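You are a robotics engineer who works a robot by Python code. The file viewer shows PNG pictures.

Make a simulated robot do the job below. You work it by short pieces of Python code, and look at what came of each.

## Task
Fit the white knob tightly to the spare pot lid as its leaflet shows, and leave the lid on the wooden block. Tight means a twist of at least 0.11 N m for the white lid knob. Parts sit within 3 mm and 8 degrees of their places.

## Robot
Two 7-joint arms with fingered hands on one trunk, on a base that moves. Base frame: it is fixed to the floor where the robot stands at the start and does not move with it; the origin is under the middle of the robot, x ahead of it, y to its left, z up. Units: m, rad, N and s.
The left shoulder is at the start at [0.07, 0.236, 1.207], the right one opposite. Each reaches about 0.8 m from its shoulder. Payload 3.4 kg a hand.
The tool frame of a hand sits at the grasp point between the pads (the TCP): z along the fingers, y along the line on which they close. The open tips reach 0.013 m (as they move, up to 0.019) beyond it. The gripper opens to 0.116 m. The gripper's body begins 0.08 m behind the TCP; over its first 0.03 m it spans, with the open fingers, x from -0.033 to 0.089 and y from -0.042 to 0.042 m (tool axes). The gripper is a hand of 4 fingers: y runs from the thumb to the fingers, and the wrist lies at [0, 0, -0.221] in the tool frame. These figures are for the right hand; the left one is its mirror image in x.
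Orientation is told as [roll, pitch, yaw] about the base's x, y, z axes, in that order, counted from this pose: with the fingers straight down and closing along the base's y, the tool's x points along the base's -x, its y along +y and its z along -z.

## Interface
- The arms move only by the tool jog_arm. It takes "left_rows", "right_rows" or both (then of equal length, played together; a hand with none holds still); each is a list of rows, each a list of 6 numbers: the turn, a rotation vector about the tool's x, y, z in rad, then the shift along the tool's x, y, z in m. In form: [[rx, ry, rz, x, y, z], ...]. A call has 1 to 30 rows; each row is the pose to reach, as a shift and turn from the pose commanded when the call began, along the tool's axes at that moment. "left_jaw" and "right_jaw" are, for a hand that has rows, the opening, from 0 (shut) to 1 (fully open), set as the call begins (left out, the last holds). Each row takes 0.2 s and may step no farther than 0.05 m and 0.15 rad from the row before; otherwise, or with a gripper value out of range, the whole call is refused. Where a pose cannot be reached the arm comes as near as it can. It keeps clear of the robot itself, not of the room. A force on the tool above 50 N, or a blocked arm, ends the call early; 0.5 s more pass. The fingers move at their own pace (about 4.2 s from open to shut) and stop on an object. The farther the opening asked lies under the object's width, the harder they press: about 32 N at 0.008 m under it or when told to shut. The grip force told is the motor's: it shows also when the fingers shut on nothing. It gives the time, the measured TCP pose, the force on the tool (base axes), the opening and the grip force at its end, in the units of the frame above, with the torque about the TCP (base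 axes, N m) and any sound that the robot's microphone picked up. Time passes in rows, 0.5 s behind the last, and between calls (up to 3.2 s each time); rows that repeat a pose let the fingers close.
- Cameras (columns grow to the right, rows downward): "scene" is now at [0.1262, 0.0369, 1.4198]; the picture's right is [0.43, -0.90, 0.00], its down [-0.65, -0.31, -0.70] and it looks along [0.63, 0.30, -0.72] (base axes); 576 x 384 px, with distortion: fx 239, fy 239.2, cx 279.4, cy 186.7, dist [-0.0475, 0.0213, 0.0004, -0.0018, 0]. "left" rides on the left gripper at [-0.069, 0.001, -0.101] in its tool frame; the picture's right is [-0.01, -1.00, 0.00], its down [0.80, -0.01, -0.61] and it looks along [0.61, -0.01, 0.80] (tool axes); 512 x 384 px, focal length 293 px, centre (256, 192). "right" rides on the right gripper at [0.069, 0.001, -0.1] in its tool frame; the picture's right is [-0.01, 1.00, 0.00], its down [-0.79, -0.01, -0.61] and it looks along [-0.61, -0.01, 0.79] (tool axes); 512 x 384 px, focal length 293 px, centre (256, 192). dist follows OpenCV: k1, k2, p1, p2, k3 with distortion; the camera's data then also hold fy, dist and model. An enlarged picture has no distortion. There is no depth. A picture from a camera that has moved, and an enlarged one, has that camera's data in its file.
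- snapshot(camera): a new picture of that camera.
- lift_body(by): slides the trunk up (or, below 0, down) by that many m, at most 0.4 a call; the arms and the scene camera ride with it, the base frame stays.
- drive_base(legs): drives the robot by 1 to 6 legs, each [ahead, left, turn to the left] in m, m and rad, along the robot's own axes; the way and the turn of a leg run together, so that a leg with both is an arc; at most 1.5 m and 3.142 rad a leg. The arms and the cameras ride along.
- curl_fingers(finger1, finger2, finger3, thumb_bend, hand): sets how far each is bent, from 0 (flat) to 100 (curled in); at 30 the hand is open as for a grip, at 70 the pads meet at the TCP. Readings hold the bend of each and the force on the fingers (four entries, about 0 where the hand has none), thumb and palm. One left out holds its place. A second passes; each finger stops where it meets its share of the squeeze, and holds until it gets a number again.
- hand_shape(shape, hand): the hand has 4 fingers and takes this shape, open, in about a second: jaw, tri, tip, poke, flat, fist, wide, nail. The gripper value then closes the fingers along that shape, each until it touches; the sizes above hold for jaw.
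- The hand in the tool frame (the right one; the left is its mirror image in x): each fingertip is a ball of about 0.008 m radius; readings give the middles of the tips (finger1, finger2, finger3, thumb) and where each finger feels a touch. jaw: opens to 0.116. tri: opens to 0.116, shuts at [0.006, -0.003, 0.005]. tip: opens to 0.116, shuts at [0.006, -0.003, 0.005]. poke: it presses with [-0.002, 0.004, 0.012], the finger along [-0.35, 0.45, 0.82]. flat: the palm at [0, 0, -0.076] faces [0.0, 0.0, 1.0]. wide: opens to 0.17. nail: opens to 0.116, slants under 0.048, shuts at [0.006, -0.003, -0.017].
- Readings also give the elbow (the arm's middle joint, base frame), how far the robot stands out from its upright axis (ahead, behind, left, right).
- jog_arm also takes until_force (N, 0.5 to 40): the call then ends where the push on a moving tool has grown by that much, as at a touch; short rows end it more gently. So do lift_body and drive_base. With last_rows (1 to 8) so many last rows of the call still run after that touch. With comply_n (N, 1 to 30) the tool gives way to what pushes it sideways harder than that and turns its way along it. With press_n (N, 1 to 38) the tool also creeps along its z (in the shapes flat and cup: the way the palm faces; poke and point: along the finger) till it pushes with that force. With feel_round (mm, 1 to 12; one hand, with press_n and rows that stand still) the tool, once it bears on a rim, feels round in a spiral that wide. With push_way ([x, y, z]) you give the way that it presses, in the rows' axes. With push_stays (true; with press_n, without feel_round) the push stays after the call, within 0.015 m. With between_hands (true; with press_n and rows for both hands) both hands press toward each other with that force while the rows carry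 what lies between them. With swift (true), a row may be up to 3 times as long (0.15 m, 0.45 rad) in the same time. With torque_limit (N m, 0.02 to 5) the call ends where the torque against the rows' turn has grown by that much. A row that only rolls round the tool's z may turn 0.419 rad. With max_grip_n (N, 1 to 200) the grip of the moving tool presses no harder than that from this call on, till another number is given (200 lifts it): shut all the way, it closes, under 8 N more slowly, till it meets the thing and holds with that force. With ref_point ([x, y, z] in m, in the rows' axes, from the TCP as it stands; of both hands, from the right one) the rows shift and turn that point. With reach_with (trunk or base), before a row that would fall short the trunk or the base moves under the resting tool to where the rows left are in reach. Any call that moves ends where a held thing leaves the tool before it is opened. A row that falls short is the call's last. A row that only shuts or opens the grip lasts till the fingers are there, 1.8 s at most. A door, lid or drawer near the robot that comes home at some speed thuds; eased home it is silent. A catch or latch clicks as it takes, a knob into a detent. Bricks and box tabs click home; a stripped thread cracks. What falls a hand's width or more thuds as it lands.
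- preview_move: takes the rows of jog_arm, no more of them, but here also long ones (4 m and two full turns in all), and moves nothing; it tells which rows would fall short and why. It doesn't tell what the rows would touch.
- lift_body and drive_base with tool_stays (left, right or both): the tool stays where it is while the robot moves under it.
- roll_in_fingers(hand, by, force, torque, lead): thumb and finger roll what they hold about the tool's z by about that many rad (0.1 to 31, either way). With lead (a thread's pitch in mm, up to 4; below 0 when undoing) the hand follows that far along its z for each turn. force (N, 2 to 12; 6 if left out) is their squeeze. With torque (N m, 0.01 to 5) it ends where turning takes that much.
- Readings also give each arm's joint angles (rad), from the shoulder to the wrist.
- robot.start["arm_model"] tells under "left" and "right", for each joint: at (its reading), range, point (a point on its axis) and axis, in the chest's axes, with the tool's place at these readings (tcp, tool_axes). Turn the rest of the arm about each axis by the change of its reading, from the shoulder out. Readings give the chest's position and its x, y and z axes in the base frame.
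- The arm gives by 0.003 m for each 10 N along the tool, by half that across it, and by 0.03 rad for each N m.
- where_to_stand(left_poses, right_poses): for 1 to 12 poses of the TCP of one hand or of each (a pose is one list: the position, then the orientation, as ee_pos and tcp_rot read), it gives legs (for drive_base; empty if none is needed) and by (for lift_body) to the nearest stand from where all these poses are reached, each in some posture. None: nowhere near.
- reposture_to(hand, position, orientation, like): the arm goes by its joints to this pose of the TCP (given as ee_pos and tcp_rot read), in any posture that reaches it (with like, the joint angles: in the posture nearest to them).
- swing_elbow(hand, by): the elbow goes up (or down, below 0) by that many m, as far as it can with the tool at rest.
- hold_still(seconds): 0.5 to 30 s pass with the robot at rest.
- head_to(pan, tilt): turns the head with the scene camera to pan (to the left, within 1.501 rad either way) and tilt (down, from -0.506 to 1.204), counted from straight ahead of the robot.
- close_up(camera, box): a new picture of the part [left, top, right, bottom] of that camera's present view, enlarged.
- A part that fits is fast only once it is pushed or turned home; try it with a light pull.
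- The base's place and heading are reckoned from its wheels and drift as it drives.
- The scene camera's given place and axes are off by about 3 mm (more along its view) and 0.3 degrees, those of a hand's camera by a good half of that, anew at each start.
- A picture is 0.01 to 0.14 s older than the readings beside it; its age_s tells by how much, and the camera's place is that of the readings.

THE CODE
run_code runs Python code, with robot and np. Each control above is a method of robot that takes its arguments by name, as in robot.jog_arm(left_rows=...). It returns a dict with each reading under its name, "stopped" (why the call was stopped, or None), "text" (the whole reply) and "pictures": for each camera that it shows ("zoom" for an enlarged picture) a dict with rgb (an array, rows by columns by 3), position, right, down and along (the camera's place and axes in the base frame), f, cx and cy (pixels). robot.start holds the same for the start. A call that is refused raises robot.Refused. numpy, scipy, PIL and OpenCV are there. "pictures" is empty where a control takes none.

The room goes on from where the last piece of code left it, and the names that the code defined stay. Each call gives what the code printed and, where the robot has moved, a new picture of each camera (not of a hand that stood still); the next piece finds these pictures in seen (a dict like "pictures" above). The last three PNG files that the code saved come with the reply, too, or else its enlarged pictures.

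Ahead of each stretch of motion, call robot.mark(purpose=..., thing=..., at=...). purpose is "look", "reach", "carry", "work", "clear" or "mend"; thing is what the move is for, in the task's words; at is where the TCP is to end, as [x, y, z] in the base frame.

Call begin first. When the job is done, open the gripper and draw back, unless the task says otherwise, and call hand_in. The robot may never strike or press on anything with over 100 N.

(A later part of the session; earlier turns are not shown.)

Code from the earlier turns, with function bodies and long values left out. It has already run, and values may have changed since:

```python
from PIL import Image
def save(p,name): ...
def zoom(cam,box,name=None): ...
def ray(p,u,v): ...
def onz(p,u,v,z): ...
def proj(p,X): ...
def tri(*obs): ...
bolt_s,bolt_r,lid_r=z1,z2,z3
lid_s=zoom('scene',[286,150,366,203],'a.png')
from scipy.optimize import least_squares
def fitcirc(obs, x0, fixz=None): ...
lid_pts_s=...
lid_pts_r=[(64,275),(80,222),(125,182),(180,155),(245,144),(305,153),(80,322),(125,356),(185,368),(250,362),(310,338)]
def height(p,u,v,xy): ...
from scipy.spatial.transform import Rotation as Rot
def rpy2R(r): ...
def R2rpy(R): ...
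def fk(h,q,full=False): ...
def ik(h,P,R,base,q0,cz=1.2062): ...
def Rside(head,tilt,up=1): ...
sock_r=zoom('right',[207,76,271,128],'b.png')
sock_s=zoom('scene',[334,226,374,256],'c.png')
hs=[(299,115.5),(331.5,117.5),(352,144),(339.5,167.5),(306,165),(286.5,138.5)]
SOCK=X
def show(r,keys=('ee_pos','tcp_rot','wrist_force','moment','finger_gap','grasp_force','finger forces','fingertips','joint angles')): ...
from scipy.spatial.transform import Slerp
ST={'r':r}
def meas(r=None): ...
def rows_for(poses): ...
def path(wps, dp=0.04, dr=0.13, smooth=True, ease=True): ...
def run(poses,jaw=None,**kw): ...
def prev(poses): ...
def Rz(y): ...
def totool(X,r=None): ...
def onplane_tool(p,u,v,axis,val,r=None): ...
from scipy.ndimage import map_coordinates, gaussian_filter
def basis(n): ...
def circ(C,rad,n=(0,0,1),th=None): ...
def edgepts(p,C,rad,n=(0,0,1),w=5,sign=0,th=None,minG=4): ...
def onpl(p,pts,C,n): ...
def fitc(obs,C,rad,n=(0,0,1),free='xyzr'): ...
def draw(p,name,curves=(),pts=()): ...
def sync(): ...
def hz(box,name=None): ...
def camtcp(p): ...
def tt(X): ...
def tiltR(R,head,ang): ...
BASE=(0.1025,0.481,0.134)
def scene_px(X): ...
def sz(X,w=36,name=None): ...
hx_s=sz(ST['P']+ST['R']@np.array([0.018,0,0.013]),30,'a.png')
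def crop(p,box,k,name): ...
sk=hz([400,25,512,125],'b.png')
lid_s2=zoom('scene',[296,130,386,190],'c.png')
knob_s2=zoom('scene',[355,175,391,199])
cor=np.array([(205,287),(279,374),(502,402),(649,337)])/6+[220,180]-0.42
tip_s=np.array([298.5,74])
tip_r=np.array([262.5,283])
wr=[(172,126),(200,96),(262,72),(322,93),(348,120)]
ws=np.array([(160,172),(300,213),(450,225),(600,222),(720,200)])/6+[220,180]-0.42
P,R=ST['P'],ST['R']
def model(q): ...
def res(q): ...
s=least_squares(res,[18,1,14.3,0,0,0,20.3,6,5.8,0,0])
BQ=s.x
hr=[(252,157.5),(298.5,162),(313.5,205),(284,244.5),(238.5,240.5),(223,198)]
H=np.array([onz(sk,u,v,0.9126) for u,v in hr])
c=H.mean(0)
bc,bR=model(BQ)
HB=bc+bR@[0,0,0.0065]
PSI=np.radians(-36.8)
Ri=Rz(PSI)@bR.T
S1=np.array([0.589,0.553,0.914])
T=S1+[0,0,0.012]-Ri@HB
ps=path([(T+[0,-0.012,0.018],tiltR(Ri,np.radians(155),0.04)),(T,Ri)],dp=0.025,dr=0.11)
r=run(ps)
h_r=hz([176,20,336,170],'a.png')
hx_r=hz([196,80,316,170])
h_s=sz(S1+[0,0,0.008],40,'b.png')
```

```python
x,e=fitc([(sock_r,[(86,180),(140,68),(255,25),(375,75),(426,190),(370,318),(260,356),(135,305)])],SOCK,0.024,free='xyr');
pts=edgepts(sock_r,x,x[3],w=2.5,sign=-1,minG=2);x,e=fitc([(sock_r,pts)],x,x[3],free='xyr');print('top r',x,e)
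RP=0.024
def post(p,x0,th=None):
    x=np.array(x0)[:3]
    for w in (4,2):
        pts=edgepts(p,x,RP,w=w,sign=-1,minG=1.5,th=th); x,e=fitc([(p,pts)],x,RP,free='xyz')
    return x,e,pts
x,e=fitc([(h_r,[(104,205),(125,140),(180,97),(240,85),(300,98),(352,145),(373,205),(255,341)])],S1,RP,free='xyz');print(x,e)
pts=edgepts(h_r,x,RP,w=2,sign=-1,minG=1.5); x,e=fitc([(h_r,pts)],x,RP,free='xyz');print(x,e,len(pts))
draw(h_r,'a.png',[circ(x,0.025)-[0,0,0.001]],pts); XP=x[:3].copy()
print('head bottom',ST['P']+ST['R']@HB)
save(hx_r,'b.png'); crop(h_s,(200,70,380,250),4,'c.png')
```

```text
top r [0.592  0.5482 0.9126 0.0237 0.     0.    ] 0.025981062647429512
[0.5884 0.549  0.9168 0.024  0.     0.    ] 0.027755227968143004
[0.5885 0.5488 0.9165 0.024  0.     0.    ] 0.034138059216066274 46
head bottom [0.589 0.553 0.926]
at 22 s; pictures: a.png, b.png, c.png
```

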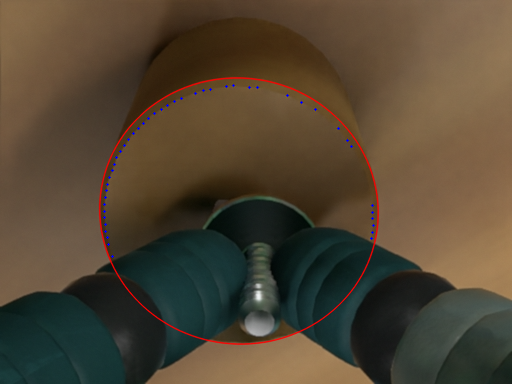

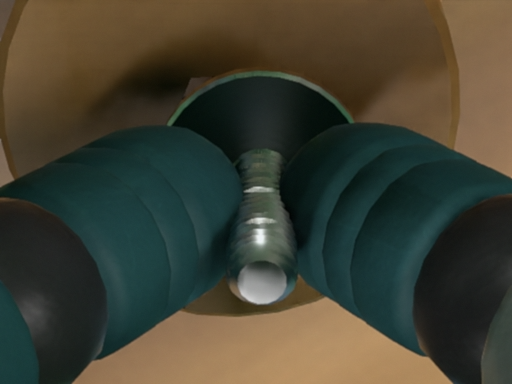

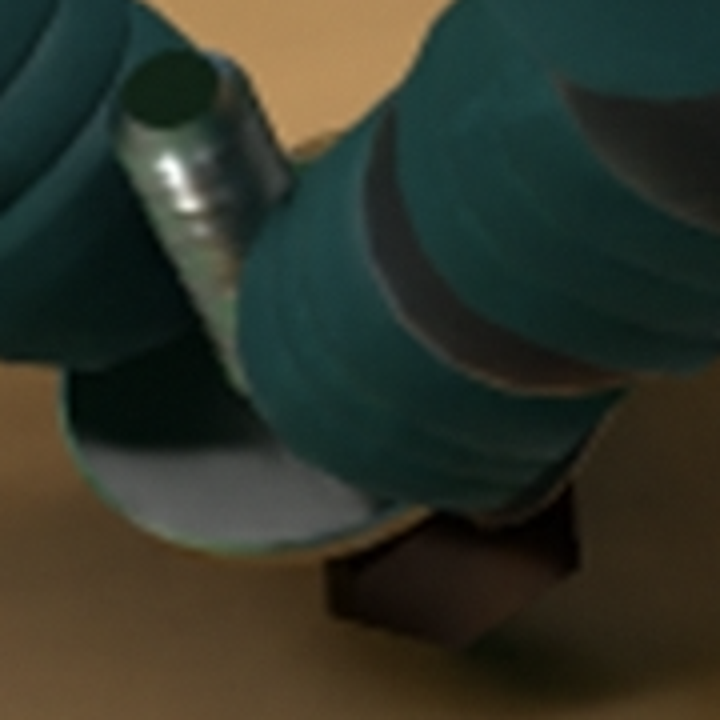

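```python
def shifted(p,X,uv):
    q=dict(p); o,d=ray(p,*uv); X=np.array(X)[:3]; q['position']=X-d*((X-o)@d); return q
TIPT=bc+bR@[0,0,-0.0201]
q=shifted(h_s,ST['P']+ST['R']@TIPT,(242.6,91.6)); print(q['position']-h_s['position'])
print(tri((q,311.9,201.4),(h_r,*proj(h_r,XP))))
draw(q,'a.png',[circ(ST['P']+ST['R']@bc,0.01,-(ST['R']@bR[:,2])),circ(XP,0.024)])
```

```text
[ 0.0006 -0.0013  0.0002]
(array([0.5878, 0.5493, 0.9194]), [np.float64(0.0003492142133033369), np.float64(0.000349214213303313)])
at 22 s; pictures: a.png
```

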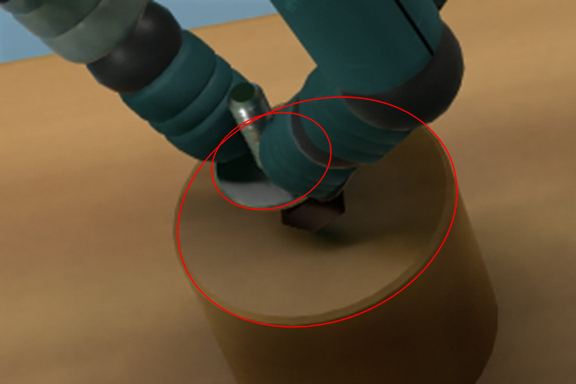

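```python
RP=0.0238
T=np.array([0.5879,0.5491,0.9205])-Ri@HB
r=run([(ST['P']*0.3+T*0.7,Ri),(T,Ri),(T,Ri)]); show(r,('ee_pos','tcp_rot','wrist_force','finger forces','joint angles'))
def look_post():
    global XP,h_r,h_s
    h_r=hz([176,40,336,170]); x=XP.copy()
    for w in (9,4,2):
        pts=edgepts(h_r,x[:3]-[0,0,0.001],RP+0.001,w=w,sign=1,minG=2,th=np.radians(np.r_[40:80:2,208:250:2,305:340:2])); x,e=fitc([(h_r,pts)],x[:3]-[0,0,0.001],RP+0.001,free='xyz' if w<9 else 'xy'); x[2]+=0.001
    print('outer',x[:3],e,len(pts))
    pts=edgepts(h_r,x,RP,w=2.5,sign=-1,minG=1.2); x,e=fitc([(h_r,pts)],x,RP,free='xyz');print('inner',x[:3],e,len(pts))
    XP=x[:3].copy(); draw(h_r,'a.png',[circ(x,RP+0.001)-[0,0,0.001],circ(ST['P']+ST['R']@bc,0.01),circ(ST['P']+ST['R']@TIPT,0.002)],pts)
    print('socket - head',XP-(ST['P']+ST['R']@HB))
    h_s=sz(S1+[0,0,0.008],36,'b.png')
look_post()
```

```text
stopped: None | t 22.7
   ee_pos [0.6011, 0.537, 0.9421]
   tcp_rot [0.003, -0.051, -0.644]
   wrist_force [0.3, 0.4, -0.1]
   finger forces [5.5, 0.0, 0.1, 0.1, 5.2, 0.0]
   joint angles [1.421, 0.234, -1.503, 1.382, 1.372, -1.588, 0.351]
  * right_touch [[0.018, 0.0072, 0.0089], None, None, [0.0194, -0.0063, 0.0109]]
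  * right joints allow a turn about the tool's z of [2.793, -3.316]
outer [0.5888 0.5498 0.9173] 0.039919501176006296 55
inner [0.5889 0.5497 0.9174] 0.03555948758172829 49
socket - head [ 0.001   0.0006 -0.0031]
at 23 s; pictures: scene, right, a.png, b.png
```

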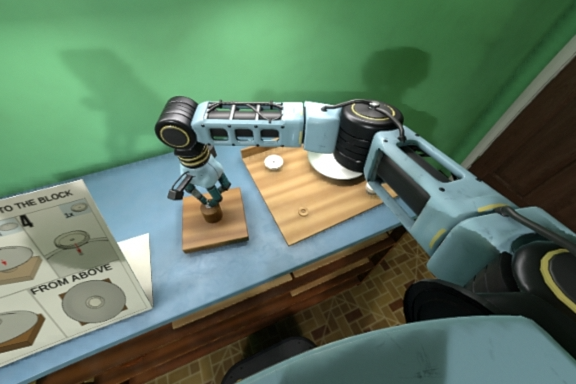

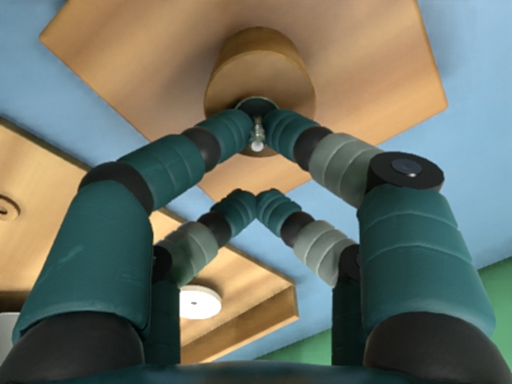

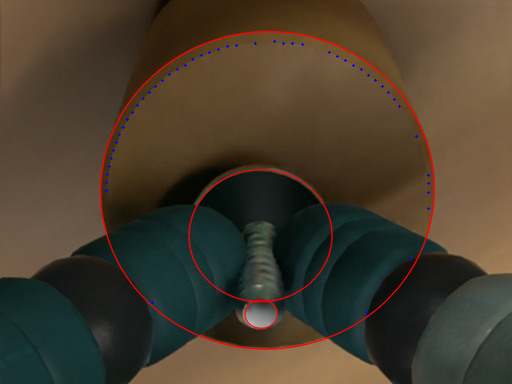

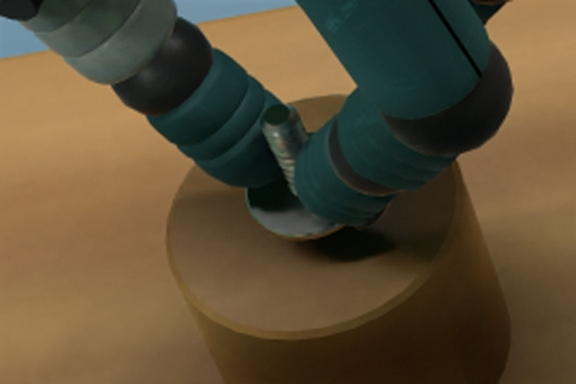

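```python
T=ST['P']+[0.0007,0.0006,-0.002]
r=run([(T,Ri),(T,Ri)]); show(r,('ee_pos','wrist_force','finger forces','joint angles'))
look_post()
```

```text
stopped: None | t 23.3
   ee_pos [0.6012, 0.5379, 0.9408]
   wrist_force [0.0, 0.2, -0.8]
   finger forces [5.6, 0.1, 0.0, 0.0, 5.3, 0.0]
   joint angles [1.417, 0.232, -1.504, 1.375, 1.37, -1.587, 0.346]
  * right_touch [[0.0181, 0.0069, 0.0091], None, None, [0.0187, -0.0063, 0.0105]]
  * right joints allow a turn about the tool's z of [2.967, -3.316]
outer [0.5888 0.5502 0.9171] 0.03499743938630893 55
inner [0.5889 0.5501 0.9174] 0.03321287462266116 49
socket - head [ 0.0003  0.0004 -0.0011]
at 23 s; pictures: scene, a.png, b.png
```

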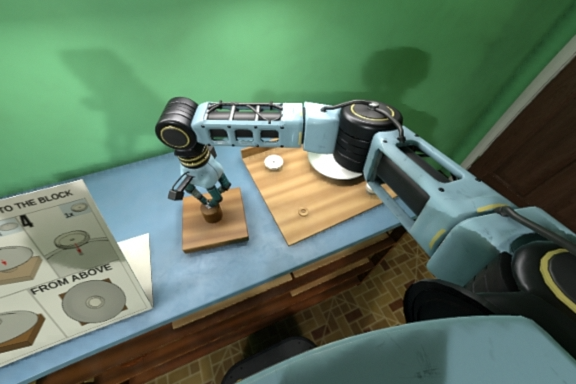

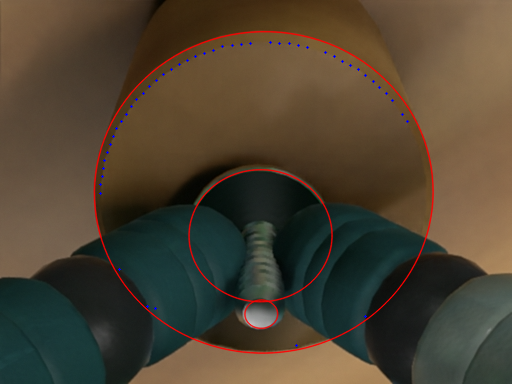

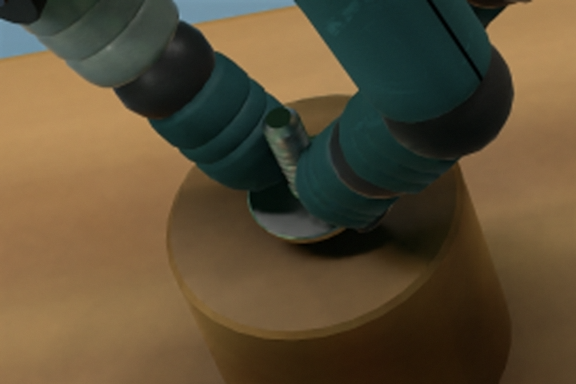

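```python
T0=ST['P']+[0.0003,0.0005,0]; Z0=T0[2]
r=run([(T0-[0,0,z],Ri) for z in (0.0007,0.0015,0.0025,0.0035,0.0045,0.0055,0.0065,0.0072)],until_force=2.5); show(r,('ee_pos','wrist_force','moment','finger forces','joint angles'))
print(ST['P'],Z0)
look_post()
```

```text
stopped: stopped in row 4 (right hand): the force on the tool changed by as much as was asked; the commanded pose now lies on the row's line, as far along as the tool got | t 24.6
   ee_pos [0.6024, 0.5371, 0.94]
   wrist_force [-1.8, 0.9, 0.0]
   moment [0.0, 0.03, 0.03]
   finger forces [5.6, 0.1, 0.0, 0.0, 5.7, 0.1]
   joint angles [1.414, 0.227, -1.504, 1.365, 1.367, -1.583, 0.34]
  * right_touch [[0.0175, 0.007, 0.0101], None, None, [0.0187, -0.006, 0.0103]]
  * right joints allow a turn about the tool's z of [2.967, -3.316]
  * stopped in row 4 (right hand) the force on the tool changed by as much as was asked; the commanded pose now lies on the row's line, as far along as the tool got
[0.6024 0.5371 0.94  ] 0.940159700930446
outer [0.5879 0.5483 0.9185] 0.03449088128804015 53
inner [0.588  0.5482 0.9187] 0.03266882458038222 42
socket - head [-0.0009 -0.0003  0.0004]
at 25 s; pictures: scene, a.png, b.png
```

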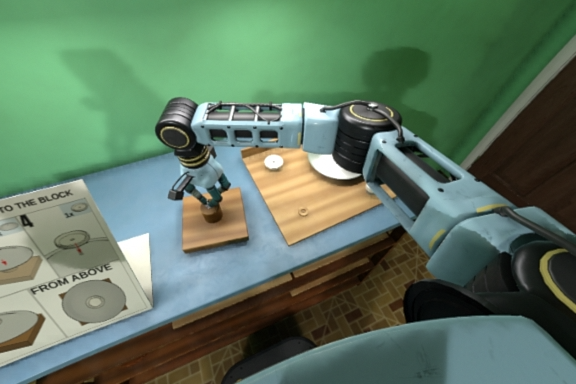

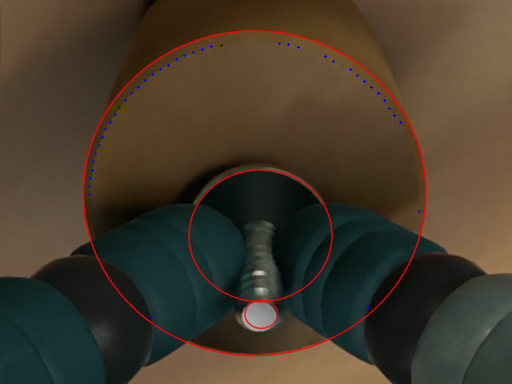

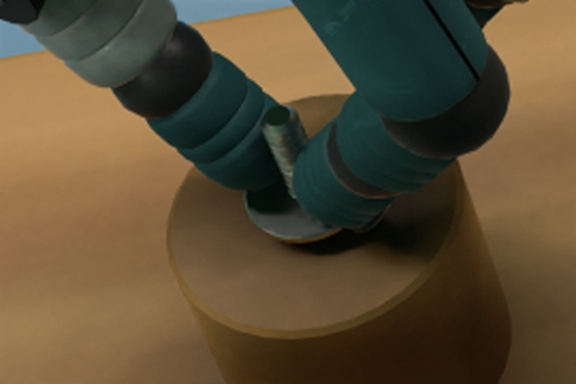

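```python
T0=ST['P']+[-0.0008,-0.0001,0]; Z0=T0[2]
r=run([(T0-[0,0,z],Ri) for z in (0.0,0.0005,0.0012,0.002,0.003,0.004,0.005,0.0056)],until_force=4); show(r,('ee_pos','wrist_force','moment','finger forces','joint angles'))
print(ST['P'],Z0)
look_post()
```

```text
stopped: stopped in row 8 (right hand): the force on the tool changed by as much as was asked; the commanded pose now lies on the row's line, as far along as the tool got | t 26.9
   ee_pos [0.6004, 0.5369, 0.9353]
   wrist_force [0.5, -0.3, -0.3]
   moment [0.0, -0.01, 0.03]
   finger forces [6.2, 0.0, 0.0, 0.1, 5.3, 0.0]
   joint angles [1.407, 0.23, -1.506, 1.374, 1.361, -1.58, 0.347]
  * right_touch [[0.018, 0.0087, 0.0099], None, None, [0.019, -0.0059, 0.0104]]
  * right joints allow a turn about the tool's z of [2.967, -3.316]
  * stopped in row 8 (right hand) the force on the tool changed by as much as was asked; the commanded pose now lies on the row's line, as far along as the tool got
[0.6004 0.5369 0.9353] 0.94
outer [0.5875 0.5483 0.9176] 0.024559609807138297 48
inner [0.5876 0.5482 0.9176] 0.03301290731661474 38
socket - head [ 0.0007 -0.0002  0.004 ]
at 27 s; pictures: scene, right, a.png, b.png
```

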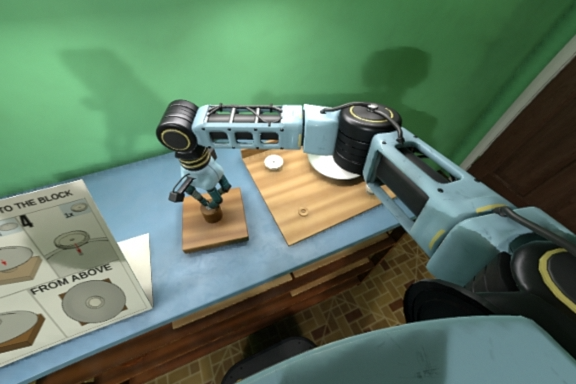

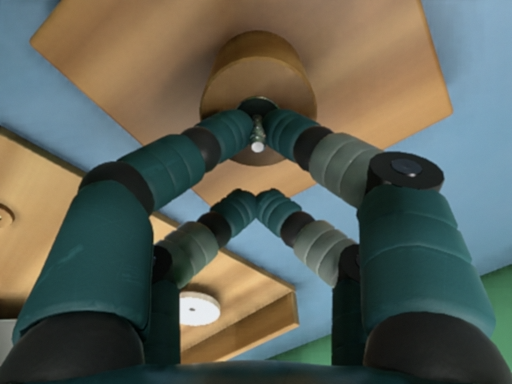

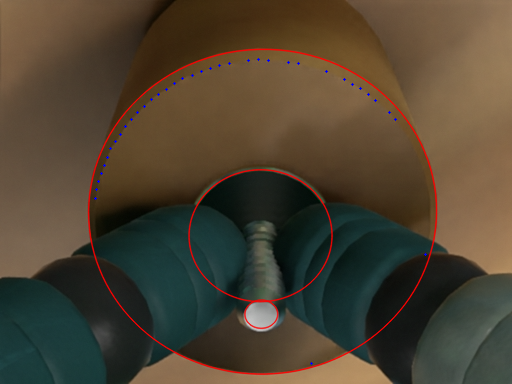

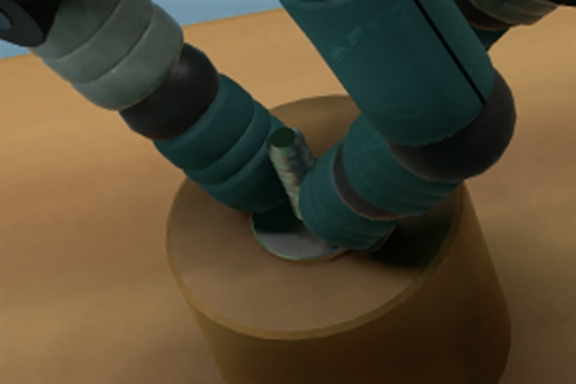

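```python
T0=ST['P'].copy()
robot.mark(purpose='clear',thing='bolt',at=(T0+[0,0,0.05]).tolist())
r=run([(T0+[0,0,z],ST['R']) for z in (0.0,0.001,0.008,0.028,0.05)],jaw=0.3); show(r,('ee_pos','wrist_force','finger_gap','finger forces','joint angles'))
h_r=hz([200,40,320,140],'a.png'); bt_s=sz(S1+[0,0,0.008],36,'b.png')
```

```text
stopped: None | t 29.0
   ee_pos [0.603, 0.5397, 0.9852]
   wrist_force [0.0, 0.6, 0.7]
   finger_gap 0.0351
   finger forces [0.1, 0.0, 0.1, 0.1, 0.1, 0.0]
   joint angles [1.477, 0.229, -1.442, 1.382, 1.41, -1.67, 0.346]
  * right joints allow a turn about the tool's z of [2.618, -3.316]
at 29 s; pictures: scene, right, a.png, b.png
```

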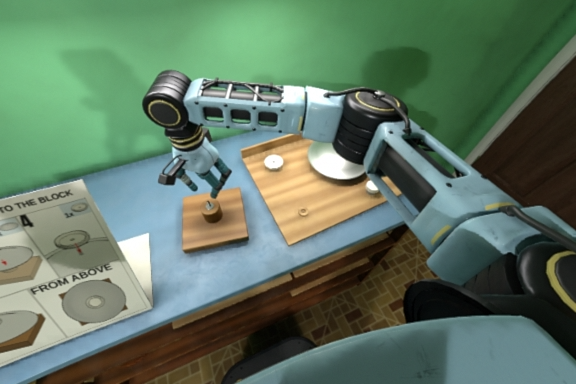

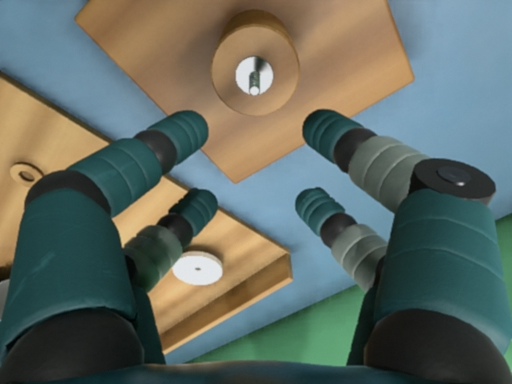

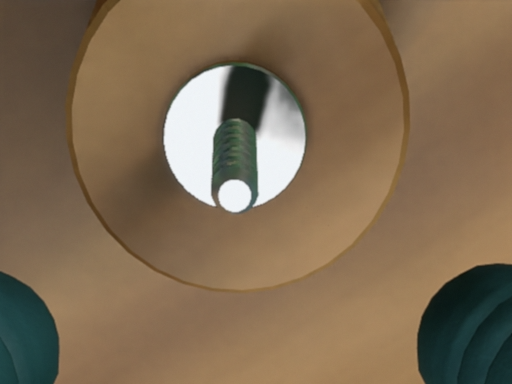

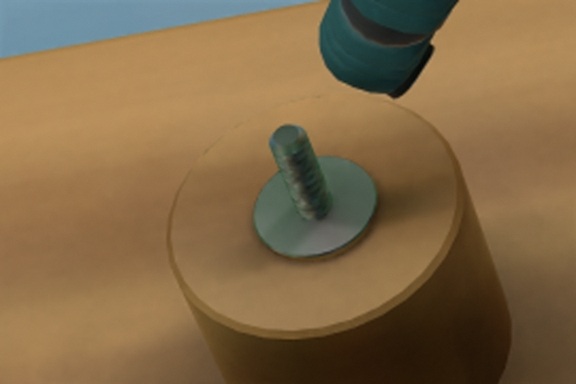

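```python
xp,e=fitc([(bt_s,[(172,240),(200,300),(280,330),(370,308),(440,245),(457,185),(190,175),(250,115)])],[0.59,0.55,0.915],0.0238,free='xyr');print('post',xp,e)
xw,e=fitc([(bt_s,[(254,214),(270,247),(305,256),(355,240),(377,198),(362,167),(330,156),(265,183)])],[0.59,0.55,0.915],0.01,free='xyr');print('washer',xw,e)
print(height(bt_s,*proj(bt_s,xw[:3]),xp),height(bt_s,287.5,135,xp))
BT_S=height(bt_s,287.5,135,xp)
xh,e=fitc([(h_r,[(71,120),(100,215),(160,268),(235,288),(330,260),(385,195),(405,110),(375,15),(105,15)])],[0.59,0.55,0.915],0.0238,free='xyz');print('post (hand)',xh,e,camtcp(h_r),ST['P'])
d_r=hz([160,238,236,298],'a.png'); d_s=zoom('scene',[256,150,292,174],'b.png')
pl=[(73,150),(88,105),(140,60),(200,42),(260,39),(300,45),(455,160),(467,200),(450,250),(400,293),(300,314),(220,303),(150,270),(95,218)]
for z in (0.888,0.892):
    xl,e=fitc([(lid_s2,pl)],[0.695,0.14,z],0.096,free='xyr');print('lid',xl,e,height(lid_s2,277,129.5,xl))
    xl,e=fitc([(lid_s2,pl)],[0.695,0.14,z],0.096,free='xyrab');print('lid',xl,e)
print(fitc([(lid_s2,pl),(lid_s,lid_pts_s),(lid_r,lid_pts_r)],[0.695,0.14,0.89],0.096,free='xyzr'))
save(knob_s2,'c.png')
```

```text
post [0.59   0.5513 0.915  0.0229 0.     0.    ] 0.07642753322183235
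washer [0.5909 0.5508 0.915  0.01   0.     0.    ] 0.029559282844545676
[0.5901 0.5507 0.9161] [0.5902 0.5505 0.9365]
post (hand) [0.5855 0.5484 0.917  0.0238 0.     0.    ] 0.018822015783689895 (array([0.6042, 0.537 , 0.9841]), array([ 0.002 , -0.0491, -0.645 ])) [0.6004 0.5369 0.9853]
lid [0.6967 0.1508 0.888  0.096  0.     0.    ] 0.246926675023726 [0.6968 0.151  0.9118]
lid [ 0.6966  0.1507  0.888   0.0959 -0.0035 -0.0039] 0.1278778897909909
lid [0.6931 0.1533 0.892  0.0953 0.     0.    ] 0.24692658575728643 [0.6932 0.1534 0.9157]
lid [ 0.6931  0.1531  0.892   0.0951 -0.0035 -0.0039] 0.1278763970672756
(array([0.7052, 0.145 , 0.8789, 0.0976, 0.    , 0.    ]), np.float64(0.599011990057349))
at 29 s; pictures: a.png, b.png, c.png
```

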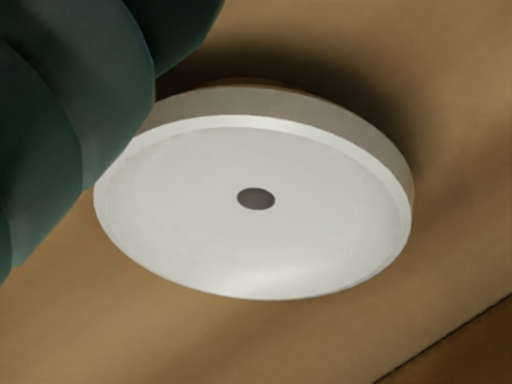

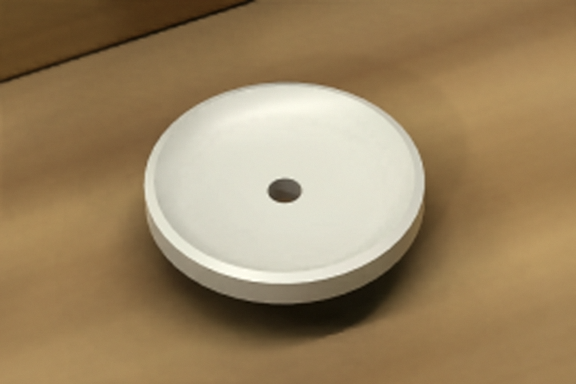

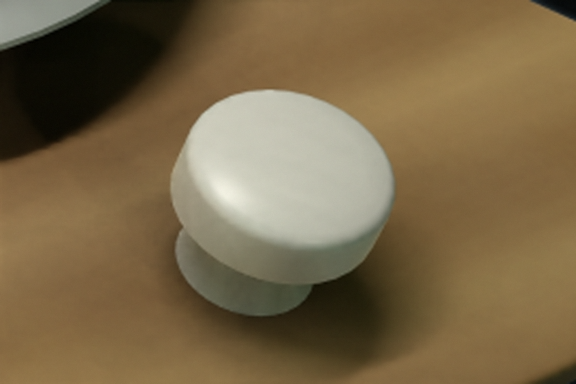

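```python
LID=np.array([0.694,0.151,0.891]); hd=np.radians(-35); th=np.radians(20)
u=np.array([np.cos(hd),np.sin(hd),0])
Rl=Rside(hd,th,-1); PM=np.array([0,0.0004,0.0042])
GL=LID-u*0.0835-Rl@PM
PRE=GL-u*0.035+[0,0,0.012]
mid=Slerp([0,1],Rot.from_matrix([ST['R'],Rl]))(0.85).as_matrix()
ps=path([(PRE+[-0.012,0.025,0.04],mid),(PRE,Rl)],dp=0.04,dr=0.135)
q=np.array(r['right_joint angles'])
for P_,R_ in ps:
    q,e,el=ik('right',P_,R_,BASE,q); print(P_,q,round(e,3),el)
q0=q.copy()
for h2 in (88,-2,10):
    q=q0.copy(); u2=np.array([np.cos(np.radians(h2)),np.sin(np.radians(h2)),0]); E=np.array([0.589,0.55,0.925])-u2*0.088
    for t in np.linspace(0,1,8):
        q,e,el=ik('right',GL*(1-t)+E*t+[0,0,0.05*np.sin(np.pi*t)],Rside(hd*(1-t)+np.radians(h2)*t,-0.05,-1),BASE,q)
    print(h2,q,round(e,3),el)
prev(ps)
```

```text
[0.5995 0.5229 0.9834] [ 1.4832  0.229  -1.4689  1.4026  1.4046 -1.7037  0.3113] 0.0 [0.4802 0.2565 1.1857]
[0.598  0.4997 0.9801] [ 1.4998  0.2567 -1.5106  1.4498  1.3873 -1.7491  0.236 ] 0.0 [0.4804 0.249  1.1891]
[0.5965 0.4764 0.9769] [ 1.5161  0.2871 -1.5558  1.5052  1.3635 -1.7882  0.1639] 0.0 [0.4803 0.2407 1.1923]
[0.595  0.4531 0.9736] [ 1.5325  0.3202 -1.6046  1.5679  1.333  -1.8212  0.0949] 0.0 [0.4798 0.2316 1.1954]
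[0.5936 0.4299 0.9704] [ 1.5493  0.3557 -1.6573  1.6368  1.2955 -1.8484  0.0287] 0.0 [0.4789 0.2218 1.1984]
[0.5921 0.4066 0.9672] [ 1.567   0.3933 -1.7145  1.7108  1.2503 -1.8701 -0.035 ] 0.0 [0.4776 0.2114 1.2015]
[0.5906 0.3833 0.9639] [ 1.586   0.4327 -1.7771  1.7884  1.1969 -1.8865 -0.0964] 0.0 [0.4756 0.2004 1.2046]
[0.5891 0.3601 0.9607] [ 1.6066  0.4735 -1.8461  1.8681  1.1341 -1.898  -0.1557] 0.0 [0.4731 0.189  1.2079]
[0.5876 0.3368 0.9574] [ 1.6293  0.5152 -1.923   1.9483  1.0609 -1.9048 -0.2129] 0.0 [0.47   0.1773 1.2113]
[0.5861 0.3135 0.9542] [ 1.6545  0.5574 -2.0095  2.027   0.9759 -1.907  -0.268 ] 0.0 [0.4661 0.1654 1.2149]
[0.5846 0.2902 0.951 ] [ 1.6828  0.5992 -2.1077  2.1022  0.8778 -1.9047 -0.321 ] 0.0 [0.4615 0.1534 1.2187]
[0.5831 0.267  0.9477] [ 1.7149  0.6397 -2.2196  2.1714  0.7655 -1.8976 -0.3713] 0.0 [0.4563 0.1415 1.2227]
[0.5824 0.245  0.9429] [ 1.7459  0.6705 -2.3458  2.224   0.6396 -1.8842 -0.4157] 0.0 [0.4515 0.1318 1.2262]
[0.5878 0.2336 0.9248] [ 1.726   0.6414 -2.4611  2.1988  0.5145 -1.8595 -0.4378] 0.0 [0.4544 0.137  1.2199]
[0.5919 0.2251 0.9112] [ 1.7059  0.6155 -2.5447  2.1701  0.425  -1.8422 -0.449 ] 0.0 [0.4569 0.1418 1.2142]
[0.5938 0.2212 0.9048] [ 1.6811  0.62   -2.5656  2.1538  0.3677 -1.8416 -0.4713] 0.0 [0.4563 0.1403 1.208 ]
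88 [ 1.517   0.6392 -2.5656  1.4315 -2.1526 -1.1927  0.3575] 0.0 [0.4513 0.1352 1.1701]
-2 [ 1.5805 -0.4014 -2.4599  1.8583  0.5161 -2.0071 -0.4589] 0.209 [0.4321 0.4092 1.187 ]
10 [ 0.7864  0.2842 -1.9792  1.8788 -0.9249 -1.8472 -1.3387] 0.0 [0.3946 0.2279 1.0077]
every row is in reach
right fingertips at the last pose, as now bent (base frame): [[0.582, 0.208, 0.879], [0.603, 0.239, 0.879], [0.618, 0.229, 0.927], [0.596, 0.198, 0.927]]
at 29 s; pictures: scene
```

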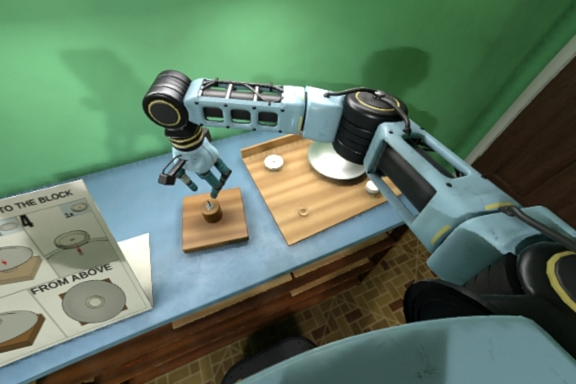

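```python
robot.mark(purpose='reach',thing='spare pot lid',at=GL.tolist())
robot.hand_shape(shape='jaw',hand='right')
r=run(ps,jaw=0.19,max_grip_n=200); show(r); print(r['right_elbow'],r['chest position'])
l_r=hz([0,0,512,384],'a.png'); print(camtcp(l_r),ST['P'],R2rpy(ST['R']))
l_s=sz(LID+[-0.04,0.03,0],120,'b.png')
```

```text
stopped: None | t 33.7
   ee_pos [0.5956, 0.2203, 0.9067]
   tcp_rot [-1.22, 0.005, 0.966]
   wrist_force [-1.0, -0.3, 0.5]
   moment [0.03, 0.05, 0.01]
   finger_gap 0.021
   grasp_force 0.0
   finger forces [0.0, 0.1, 0.1, 0.0, 0.1, 0.0]
   fingertips [[0.0191, 0.0189, 0.0041], [-0.0186, 0.0189, 0.0057], [-0.0192, -0.0189, 0.0049], [0.0193, -0.0196, 0.0045]]
   joint angles [1.684, 0.651, -2.564, 2.157, 0.339, -1.829, -0.496]
  * right joints allow a turn about the tool's z of [5.061, -2.443]
[0.4509, 0.1352, 1.206] [0.1041, 0.4826, 1.2066]
(array([0.5945, 0.2203, 0.9054]), array([-1.2203,  0.0048,  0.9658])) [0.5938 0.2212 0.9048] [-1.2217  0.      0.9599]
at 34 s; pictures: scene, right, a.png, b.png
```

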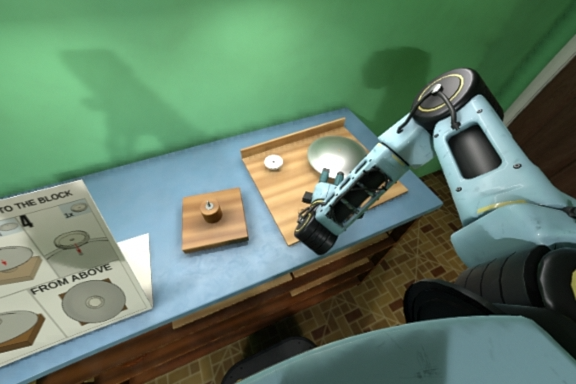

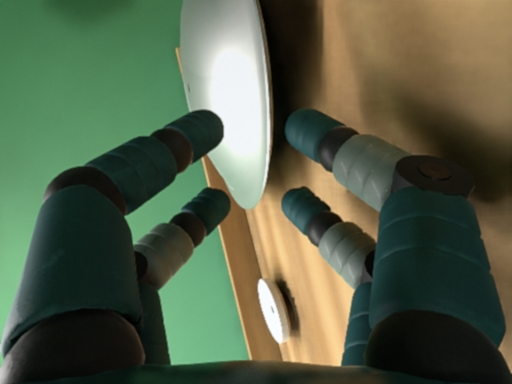

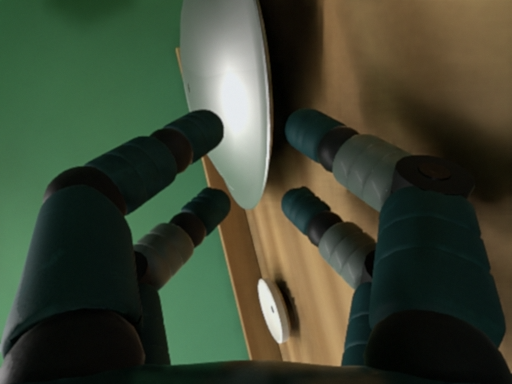

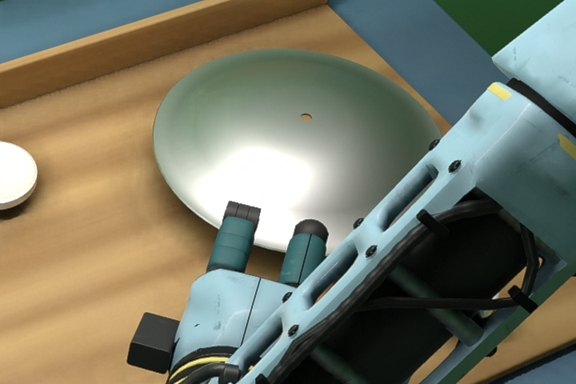

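```python
l1=hz([160,0,310,112],'a.png'); l2=hz([170,108,314,216],'b.png'); d2=hz([222,272,326,350],'c.png')
```

```text
at 34 s; pictures: a.png, b.png, c.png
```

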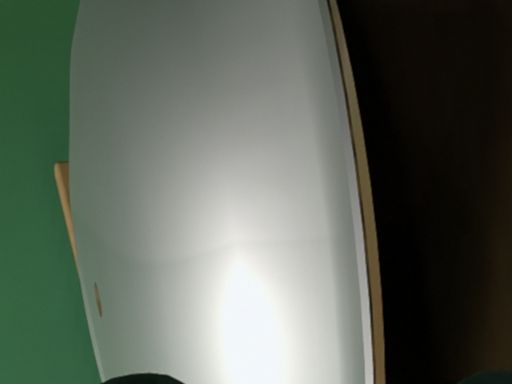

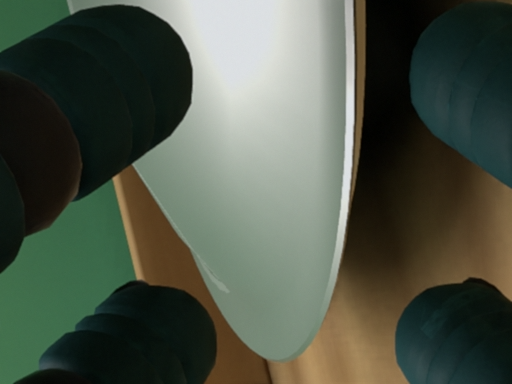

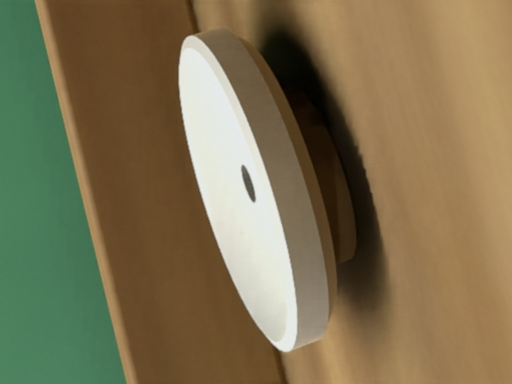

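```python
o1=[(328,3),(346,90),(359,180),(368,270),(373,370)]
o2=[(355,10),(355,100),(349,200),(335,280),(312,340),(280,361),(245,343),(215,300),(198,268)]
xl,e=fitc([(l1,o1),(l2,o2)],LID,0.095,free='xyz');print(xl,e)
print('hole',height(l1,98.5,300,xl))
print(fitc([(l1,o1),(l2,o2),(lid_s2,pl)],LID,0.095,free='xyzr'))
print(tri((l1,98.5,300),(l_s,306.5,117)))
for p,uv,dz in ((l2,(229,291),0.001),(l2,(213,280),0.001),(l1,(318,180),0.001),(l1,(350,180),0.001)):
    X=onz(p,*uv,xl[2]+dz);print(uv,np.hypot(*(X-xl[:3])[:2]))
X=onz(l1,368,270,xl[2]);print('thick',height(l1,381,270,X)-X)
draw(l2,'a.png',[circ(xl,0.095),circ(xl[:3]+[0,0,0.001],0.075)])
draw(l1,'b.png',[circ(xl,0.095),circ(xl[:3]+[0,0,0.001],0.075)])
dpts_r=[(93,192),(130,256),(200,290),(280,300),(360,281),(411,220),(380,163),(310,125),(230,114),(150,131)]
dpts_s=[(144,185),(175,118),(280,82),(380,111),(425,180),(390,248),(288,283),(185,253)]
dpts_2=[(190,36),(179,80),(197,180),(240,290),(285,352),(298,315),(279,210),(240,100)]
xd,e=fitc([(d_r,dpts_r),(d_s,dpts_s),(d2,dpts_2)],[0.735,0.35,0.878],0.029);print('disc',xd,e)
for p,pp in ((d_r,dpts_r),(d2,dpts_2)): print(fitc([(p,pp)],xd,0.029,free='xyz'))
xd2=fitc([(d2,dpts_2)],xd,0.029,free='xyz')[0]
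X=onz(d2,270,180,xd2[2]);print('side',height(d2,303,170,X)-X,height(d2,313,166,X)-X,'hole',height(d2,249,184,xd2)-xd2[:3])
```

```text
[0.6845 0.1497 0.8904 0.095  0.     0.    ] 0.20340988278190142
hole [0.6856 0.153  0.9122]
(array([0.6988, 0.1493, 0.8856, 0.0965, 0.    , 0.    ]), np.float64(0.3636209002118018))
(array([0.698 , 0.1495, 0.9105]), [np.float64(0.00047406139889751936), np.float64(0.00047406139889760105)])
(229, 291) 0.08321376429915137
(213, 280) 0.0865969287723643
(318, 180) 0.08302432877436008
(350, 180) 0.09458381169603056
thick [ 0.0001  0.0002 -0.0017]
disc [0.7344 0.349  0.8779 0.0289 0.     0.    ] 0.5427030257859766
(array([0.7348, 0.3477, 0.877 , 0.029 , 0.    , 0.    ]), np.float64(0.1091189711696976))
(array([0.7328, 0.3468, 0.8776, 0.029 , 0.    , 0.    ]), np.float64(0.8656830548535717))
side [-0.0001  0.0002 -0.006 ] [-0.0001  0.0001 -0.0079] hole [ 0.0001 -0.0003 -0.003 ]
at 34 s; pictures: a.png, b.png
```

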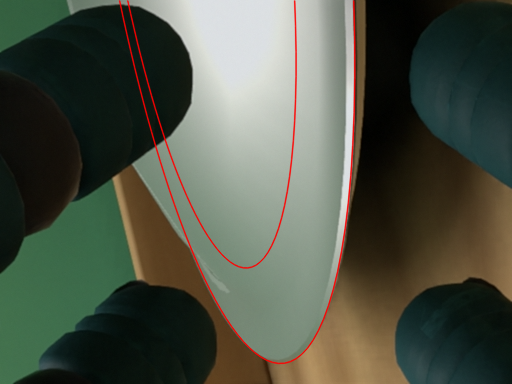

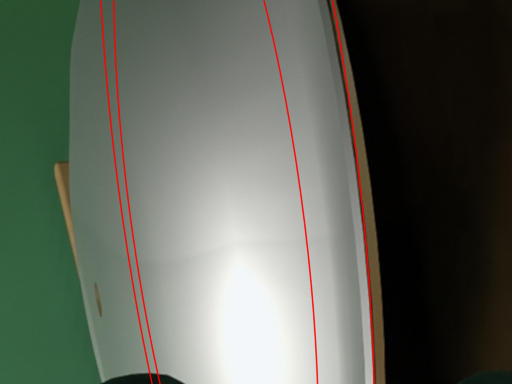

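```python
far=[(79,1),(72.5,40),(70,80),(69,130)]
top1=[(321,3),(339,90),(351,180),(360,270),(365,370)]
top2=[(345,10),(346,100),(341,200),(328,280),(245,343),(215,300),(198,268)]
o2b=o2[:6]
def rr(p,pts,C,rad,n): return (np.linalg.norm(onpl(p,pts,C,n)-C,axis=1)-rad)
def dist_px(p,pts,C,rad,n):
    U=proj(p,circ(C,rad,n,np.linspace(0,2*np.pi,1440,endpoint=False))); out=[]
    for q in np.array(pts,float):
        i=np.argmin(np.linalg.norm(U-q,axis=1)); t=U[(i+1)%len(U)]-U[i-1]; t/=np.linalg.norm(t); d=q-U[i]; out.append(t[0]*d[1]-t[1]*d[0])
    return np.array(out)
def res(q,RL):
    C=LID+q[:3]*1e-3; n=np.array([q[3]*1e-2,q[4]*1e-2,1]); n/=np.linalg.norm(n); ch=q[5]*1e-3; Hd=q[6]*1e-3
    return np.r_[dist_px(l1,o1,C,RL,n),dist_px(l2,o2b,C,RL,n),dist_px(l1,far+top1,C+n*ch,RL-ch,n),dist_px(l2,top2,C+n*ch,RL-ch,n),proj(l1,C+n*Hd)-[98.5,300],q[3:5]*1.5]
for RL in (0.095,0.096):
    s=least_squares(res,[0,0,0,0,0,1,23.7],args=(RL,),diff_step=1e-3);print(LID+s.x[:3]*1e-3,s.x[3:],np.round(s.fun,1))
s=least_squares(res,[0,0,0,0,0,1,23.7],args=(0.0955,),diff_step=1e-3)
LC=LID+s.x[:3]*1e-3; n=np.array([s.x[3]*1e-2,s.x[4]*1e-2,1]); ch=s.x[5]*1e-3
for p,uv in ((l2,(229,291)),(l2,(213,280)),(l2,(191,252)),(l1,(318,180)),(l1,(305,180))): print(uv,rr(p,[uv],LC+n*ch,0,n))
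print(tri((l2,229,291),(l2,229,291.1))[0] if 0 else '')
a=np.asarray(l_s['rgb']).astype(float).mean(2); g=gaussian_filter(a,1.5)-gaussian_filter(a,5)
q=dict(l_s);q['rgb']=np.repeat(np.clip(128+g*25,0,255)[...,None],3,2);save(q,'a.png')
a=np.asarray(l2['rgb']).astype(float).mean(2); g=gaussian_filter(a,1.5)-gaussian_filter(a,6)
q=dict(l2);q['rgb']=np.repeat(np.clip(128+g*25,0,255)[...,None],3,2);draw(q,'b.png',[circ(LC+n*ch,0.078,n)])
```

```text
[0.6914 0.1493 0.892 ] [-3.7357  3.3021  0.8326 19.5138] [ 3.   3.   1.2 -0.7 -3.  -1.5 -2.8 -2.6 -1.6  2.8  4.7 -8.2  0.9  6.7
 13.1  5.3  5.   2.  -0.2 -2.9 -3.1 -3.7 -3.  -1.2 -0.6 -7.6 -9.7 -1.
 -7.1 -5.6  5. ]
[0.6937 0.1485 0.8915] [-3.7357  3.3021  0.8414 19.7192] [ 3.   3.   1.2 -0.7 -3.  -1.5 -2.8 -2.6 -1.6  2.8  4.7 -8.2  0.9  6.7
 13.1  5.3  5.   2.  -0.2 -2.9 -3.1 -3.7 -3.  -1.2 -0.6 -7.6 -9.7 -1.
 -7.1 -5.6  5. ]
(229, 291) [0.0831]
(213, 280) [0.0844]
(191, 252) [0.0857]
(318, 180) [0.0842]
(305, 180) [0.0795]
at 34 s; pictures: a.png, b.png
```

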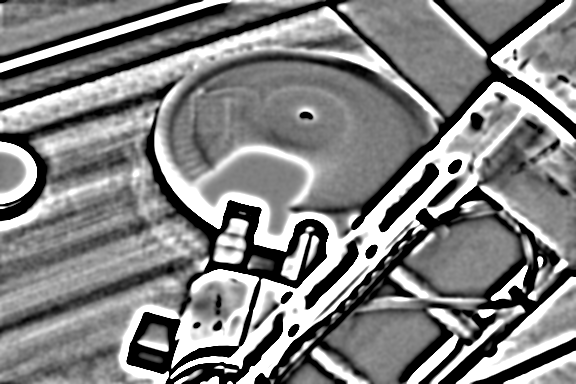

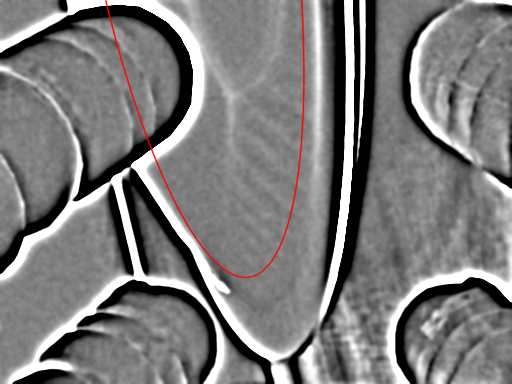

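```python
def res(q,RL,wt):
    C=LID+q[:3]*1e-3; n=np.array([q[3]*1e-2,q[4]*1e-2,1]); n/=np.linalg.norm(n); ch=q[5]*1e-3; Hd=q[6]*1e-3
    return np.r_[dist_px(l1,o1,C,RL,n),dist_px(l2,o2b,C,RL,n),dist_px(l1,top1,C+n*ch,RL-ch,n),dist_px(l2,top2,C+n*ch,RL-ch,n),3*(proj(l1,C+n*Hd)-[98.5,300]),q[3:5]*wt]
for RL,wt in ((0.095,30),(0.096,30),(0.0955,1),(0.0955,4)):
    s=least_squares(res,[1,1,1,.1,.1,1,23.7],args=(RL,wt));print(LID+s.x[:3]*1e-3,s.x[3:],np.round(s.fun,1))
LC=LID+s.x[:3]*1e-3; n=np.array([s.x[3]*1e-2,s.x[4]*1e-2,1]); ch=s.x[5]*1e-3
for p,uv in ((l2,(229,291)),(l2,(213,280)),(l2,(191,252)),(l1,(318,180)),(l1,(305,180))): print(uv,rr(p,[uv],LC+n*ch,0,n))
l3=hz([212,164,280,215],'a.png')
draw(l3,'b.png',[circ(LC+n*ch,0.0955-ch,n),circ(LC+n*ch,0.08,n)])
```

```text
[0.6925 0.1507 0.8877] [-0.0545 -0.0545  0.8037 23.6584] [ 0.2  1.9  1.7  0.9 -0.7  1.  -0.2 -1.  -2.4 -2.4 -0.9  1.9  3.4  1.9
  0.9 -1.  -1.1 -1.6 -1.8 -2.4  1.7  1.6  2.6 -0.2 -1.6 -1.6 -1.6]
[0.6947 0.15   0.8872] [-0.0545 -0.0545  0.8121 23.9074] [ 0.2  1.9  1.7  0.9 -0.7  1.  -0.2 -1.  -2.4 -2.4 -0.9  1.9  3.4  1.9
  0.9 -1.  -1.1 -1.6 -1.8 -2.4  1.7  1.6  2.6 -0.2 -1.6 -1.6 -1.6]
[0.6951 0.1502 0.887 ] [-0.5308 -0.7442  0.8283 24.0531] [-1.8  0.2  0.4  0.2 -0.8  0.9  0.4  0.4 -0.1  0.4 -0.2 -0.   1.8  0.8
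  0.3 -1.  -1.  -0.8 -0.2 -0.   0.2 -0.5  0.4 -0.  -0.  -0.5 -0.7]
[0.6948 0.1502 0.8871] [-0.4936 -0.5841  0.8248 23.9672] [-1.4  0.5  0.6  0.3 -0.8  0.9  0.3  0.2 -0.5 -0.  -0.2  0.4  2.1  1.
  0.4 -1.  -1.  -1.  -0.5 -0.4  0.4 -0.2  0.7 -0.  -0.3 -2.  -2.3]
(229, 291) [0.0844]
(213, 280) [0.0886]
(191, 252) [0.0955]
(318, 180) [0.0824]
(305, 180) [0.0768]
at 34 s; pictures: a.png, b.png
```

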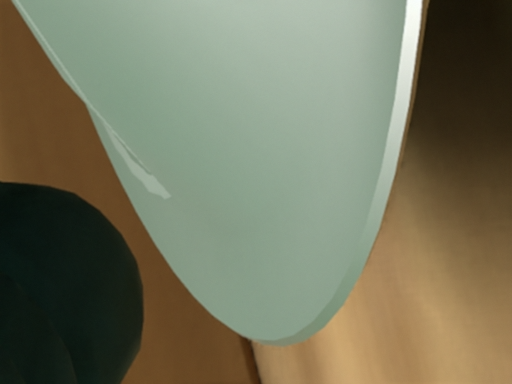

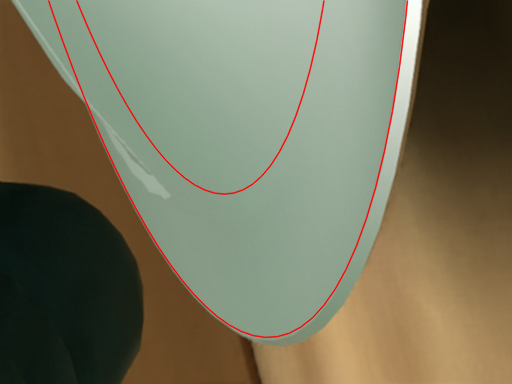

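```python
LM=np.array([0.6945,0.1502,0.8863])   # centre of the brim's mid-plane
R1=Rside(hd,np.radians(16),-1); LOW=np.array([0,0.0189,0.0048])
G1=LM-u*0.0872+[0,0,-0.0017-0.008-0.0015]-R1@LOW; print(G1,ST['P'])
Ra=Rside(hd,np.radians(18),-1)
ps=[(G1-u*0.028+[0,0,0.004],Ra),(G1-u*0.016+[0,0,-0.0005],Rside(hd,np.radians(17),-1)),(G1-u*0.006+[0,0,-0.0005],R1),(G1-u*0.001,R1),(G1,R1)]
r=run(ps,until_force=6); show(r,('ee_pos','tcp_rot','wrist_force','moment','finger forces','joint angles'))
l1=hz([150,0,300,112],'a.png'); l2=hz([150,128,310,248],'b.png'); print(camtcp(l1),ST['P'])
l_s=sz(LID+[-0.04,0.03,0],100,'c.png')
```

```text
[0.6236 0.1999 0.8946] [0.5938 0.2212 0.9048]
stopped: stopped in row 2 (right hand): the force on the tool changed by as much as was asked; the commanded pose now lies on the row's line, as far along as the tool got | t 35.1
   ee_pos [0.6057, 0.2151, 0.8973]
   tcp_rot [-1.252, 0.003, 0.964]
   wrist_force [1.0, -0.5, 1.6]
   moment [0.02, 0.0, 0.0]
   finger forces [0.5, 0.8, 0.0, 0.0, 0.1, 0.1]
   joint angles [1.628, 0.656, -2.548, 2.091, 0.286, -1.827, -0.508]
  * right_touch [[0.019, 0.0536, -0.0341], [-0.0187, 0.0526, -0.0352], None, None]
  * right joints allow a turn about the tool's z of [5.061, -2.443]
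  * stopped in row 2 (right hand) the force on the tool changed by as much as was asked; the commanded pose now lies on the row's line, as far along as the tool got
(array([0.6057, 0.2143, 0.8984]), array([-1.2538,  0.0029,  0.9627])) [0.6057 0.2151 0.8973]
at 35 s; pictures: scene, right, a.png, b.png, c.png
```

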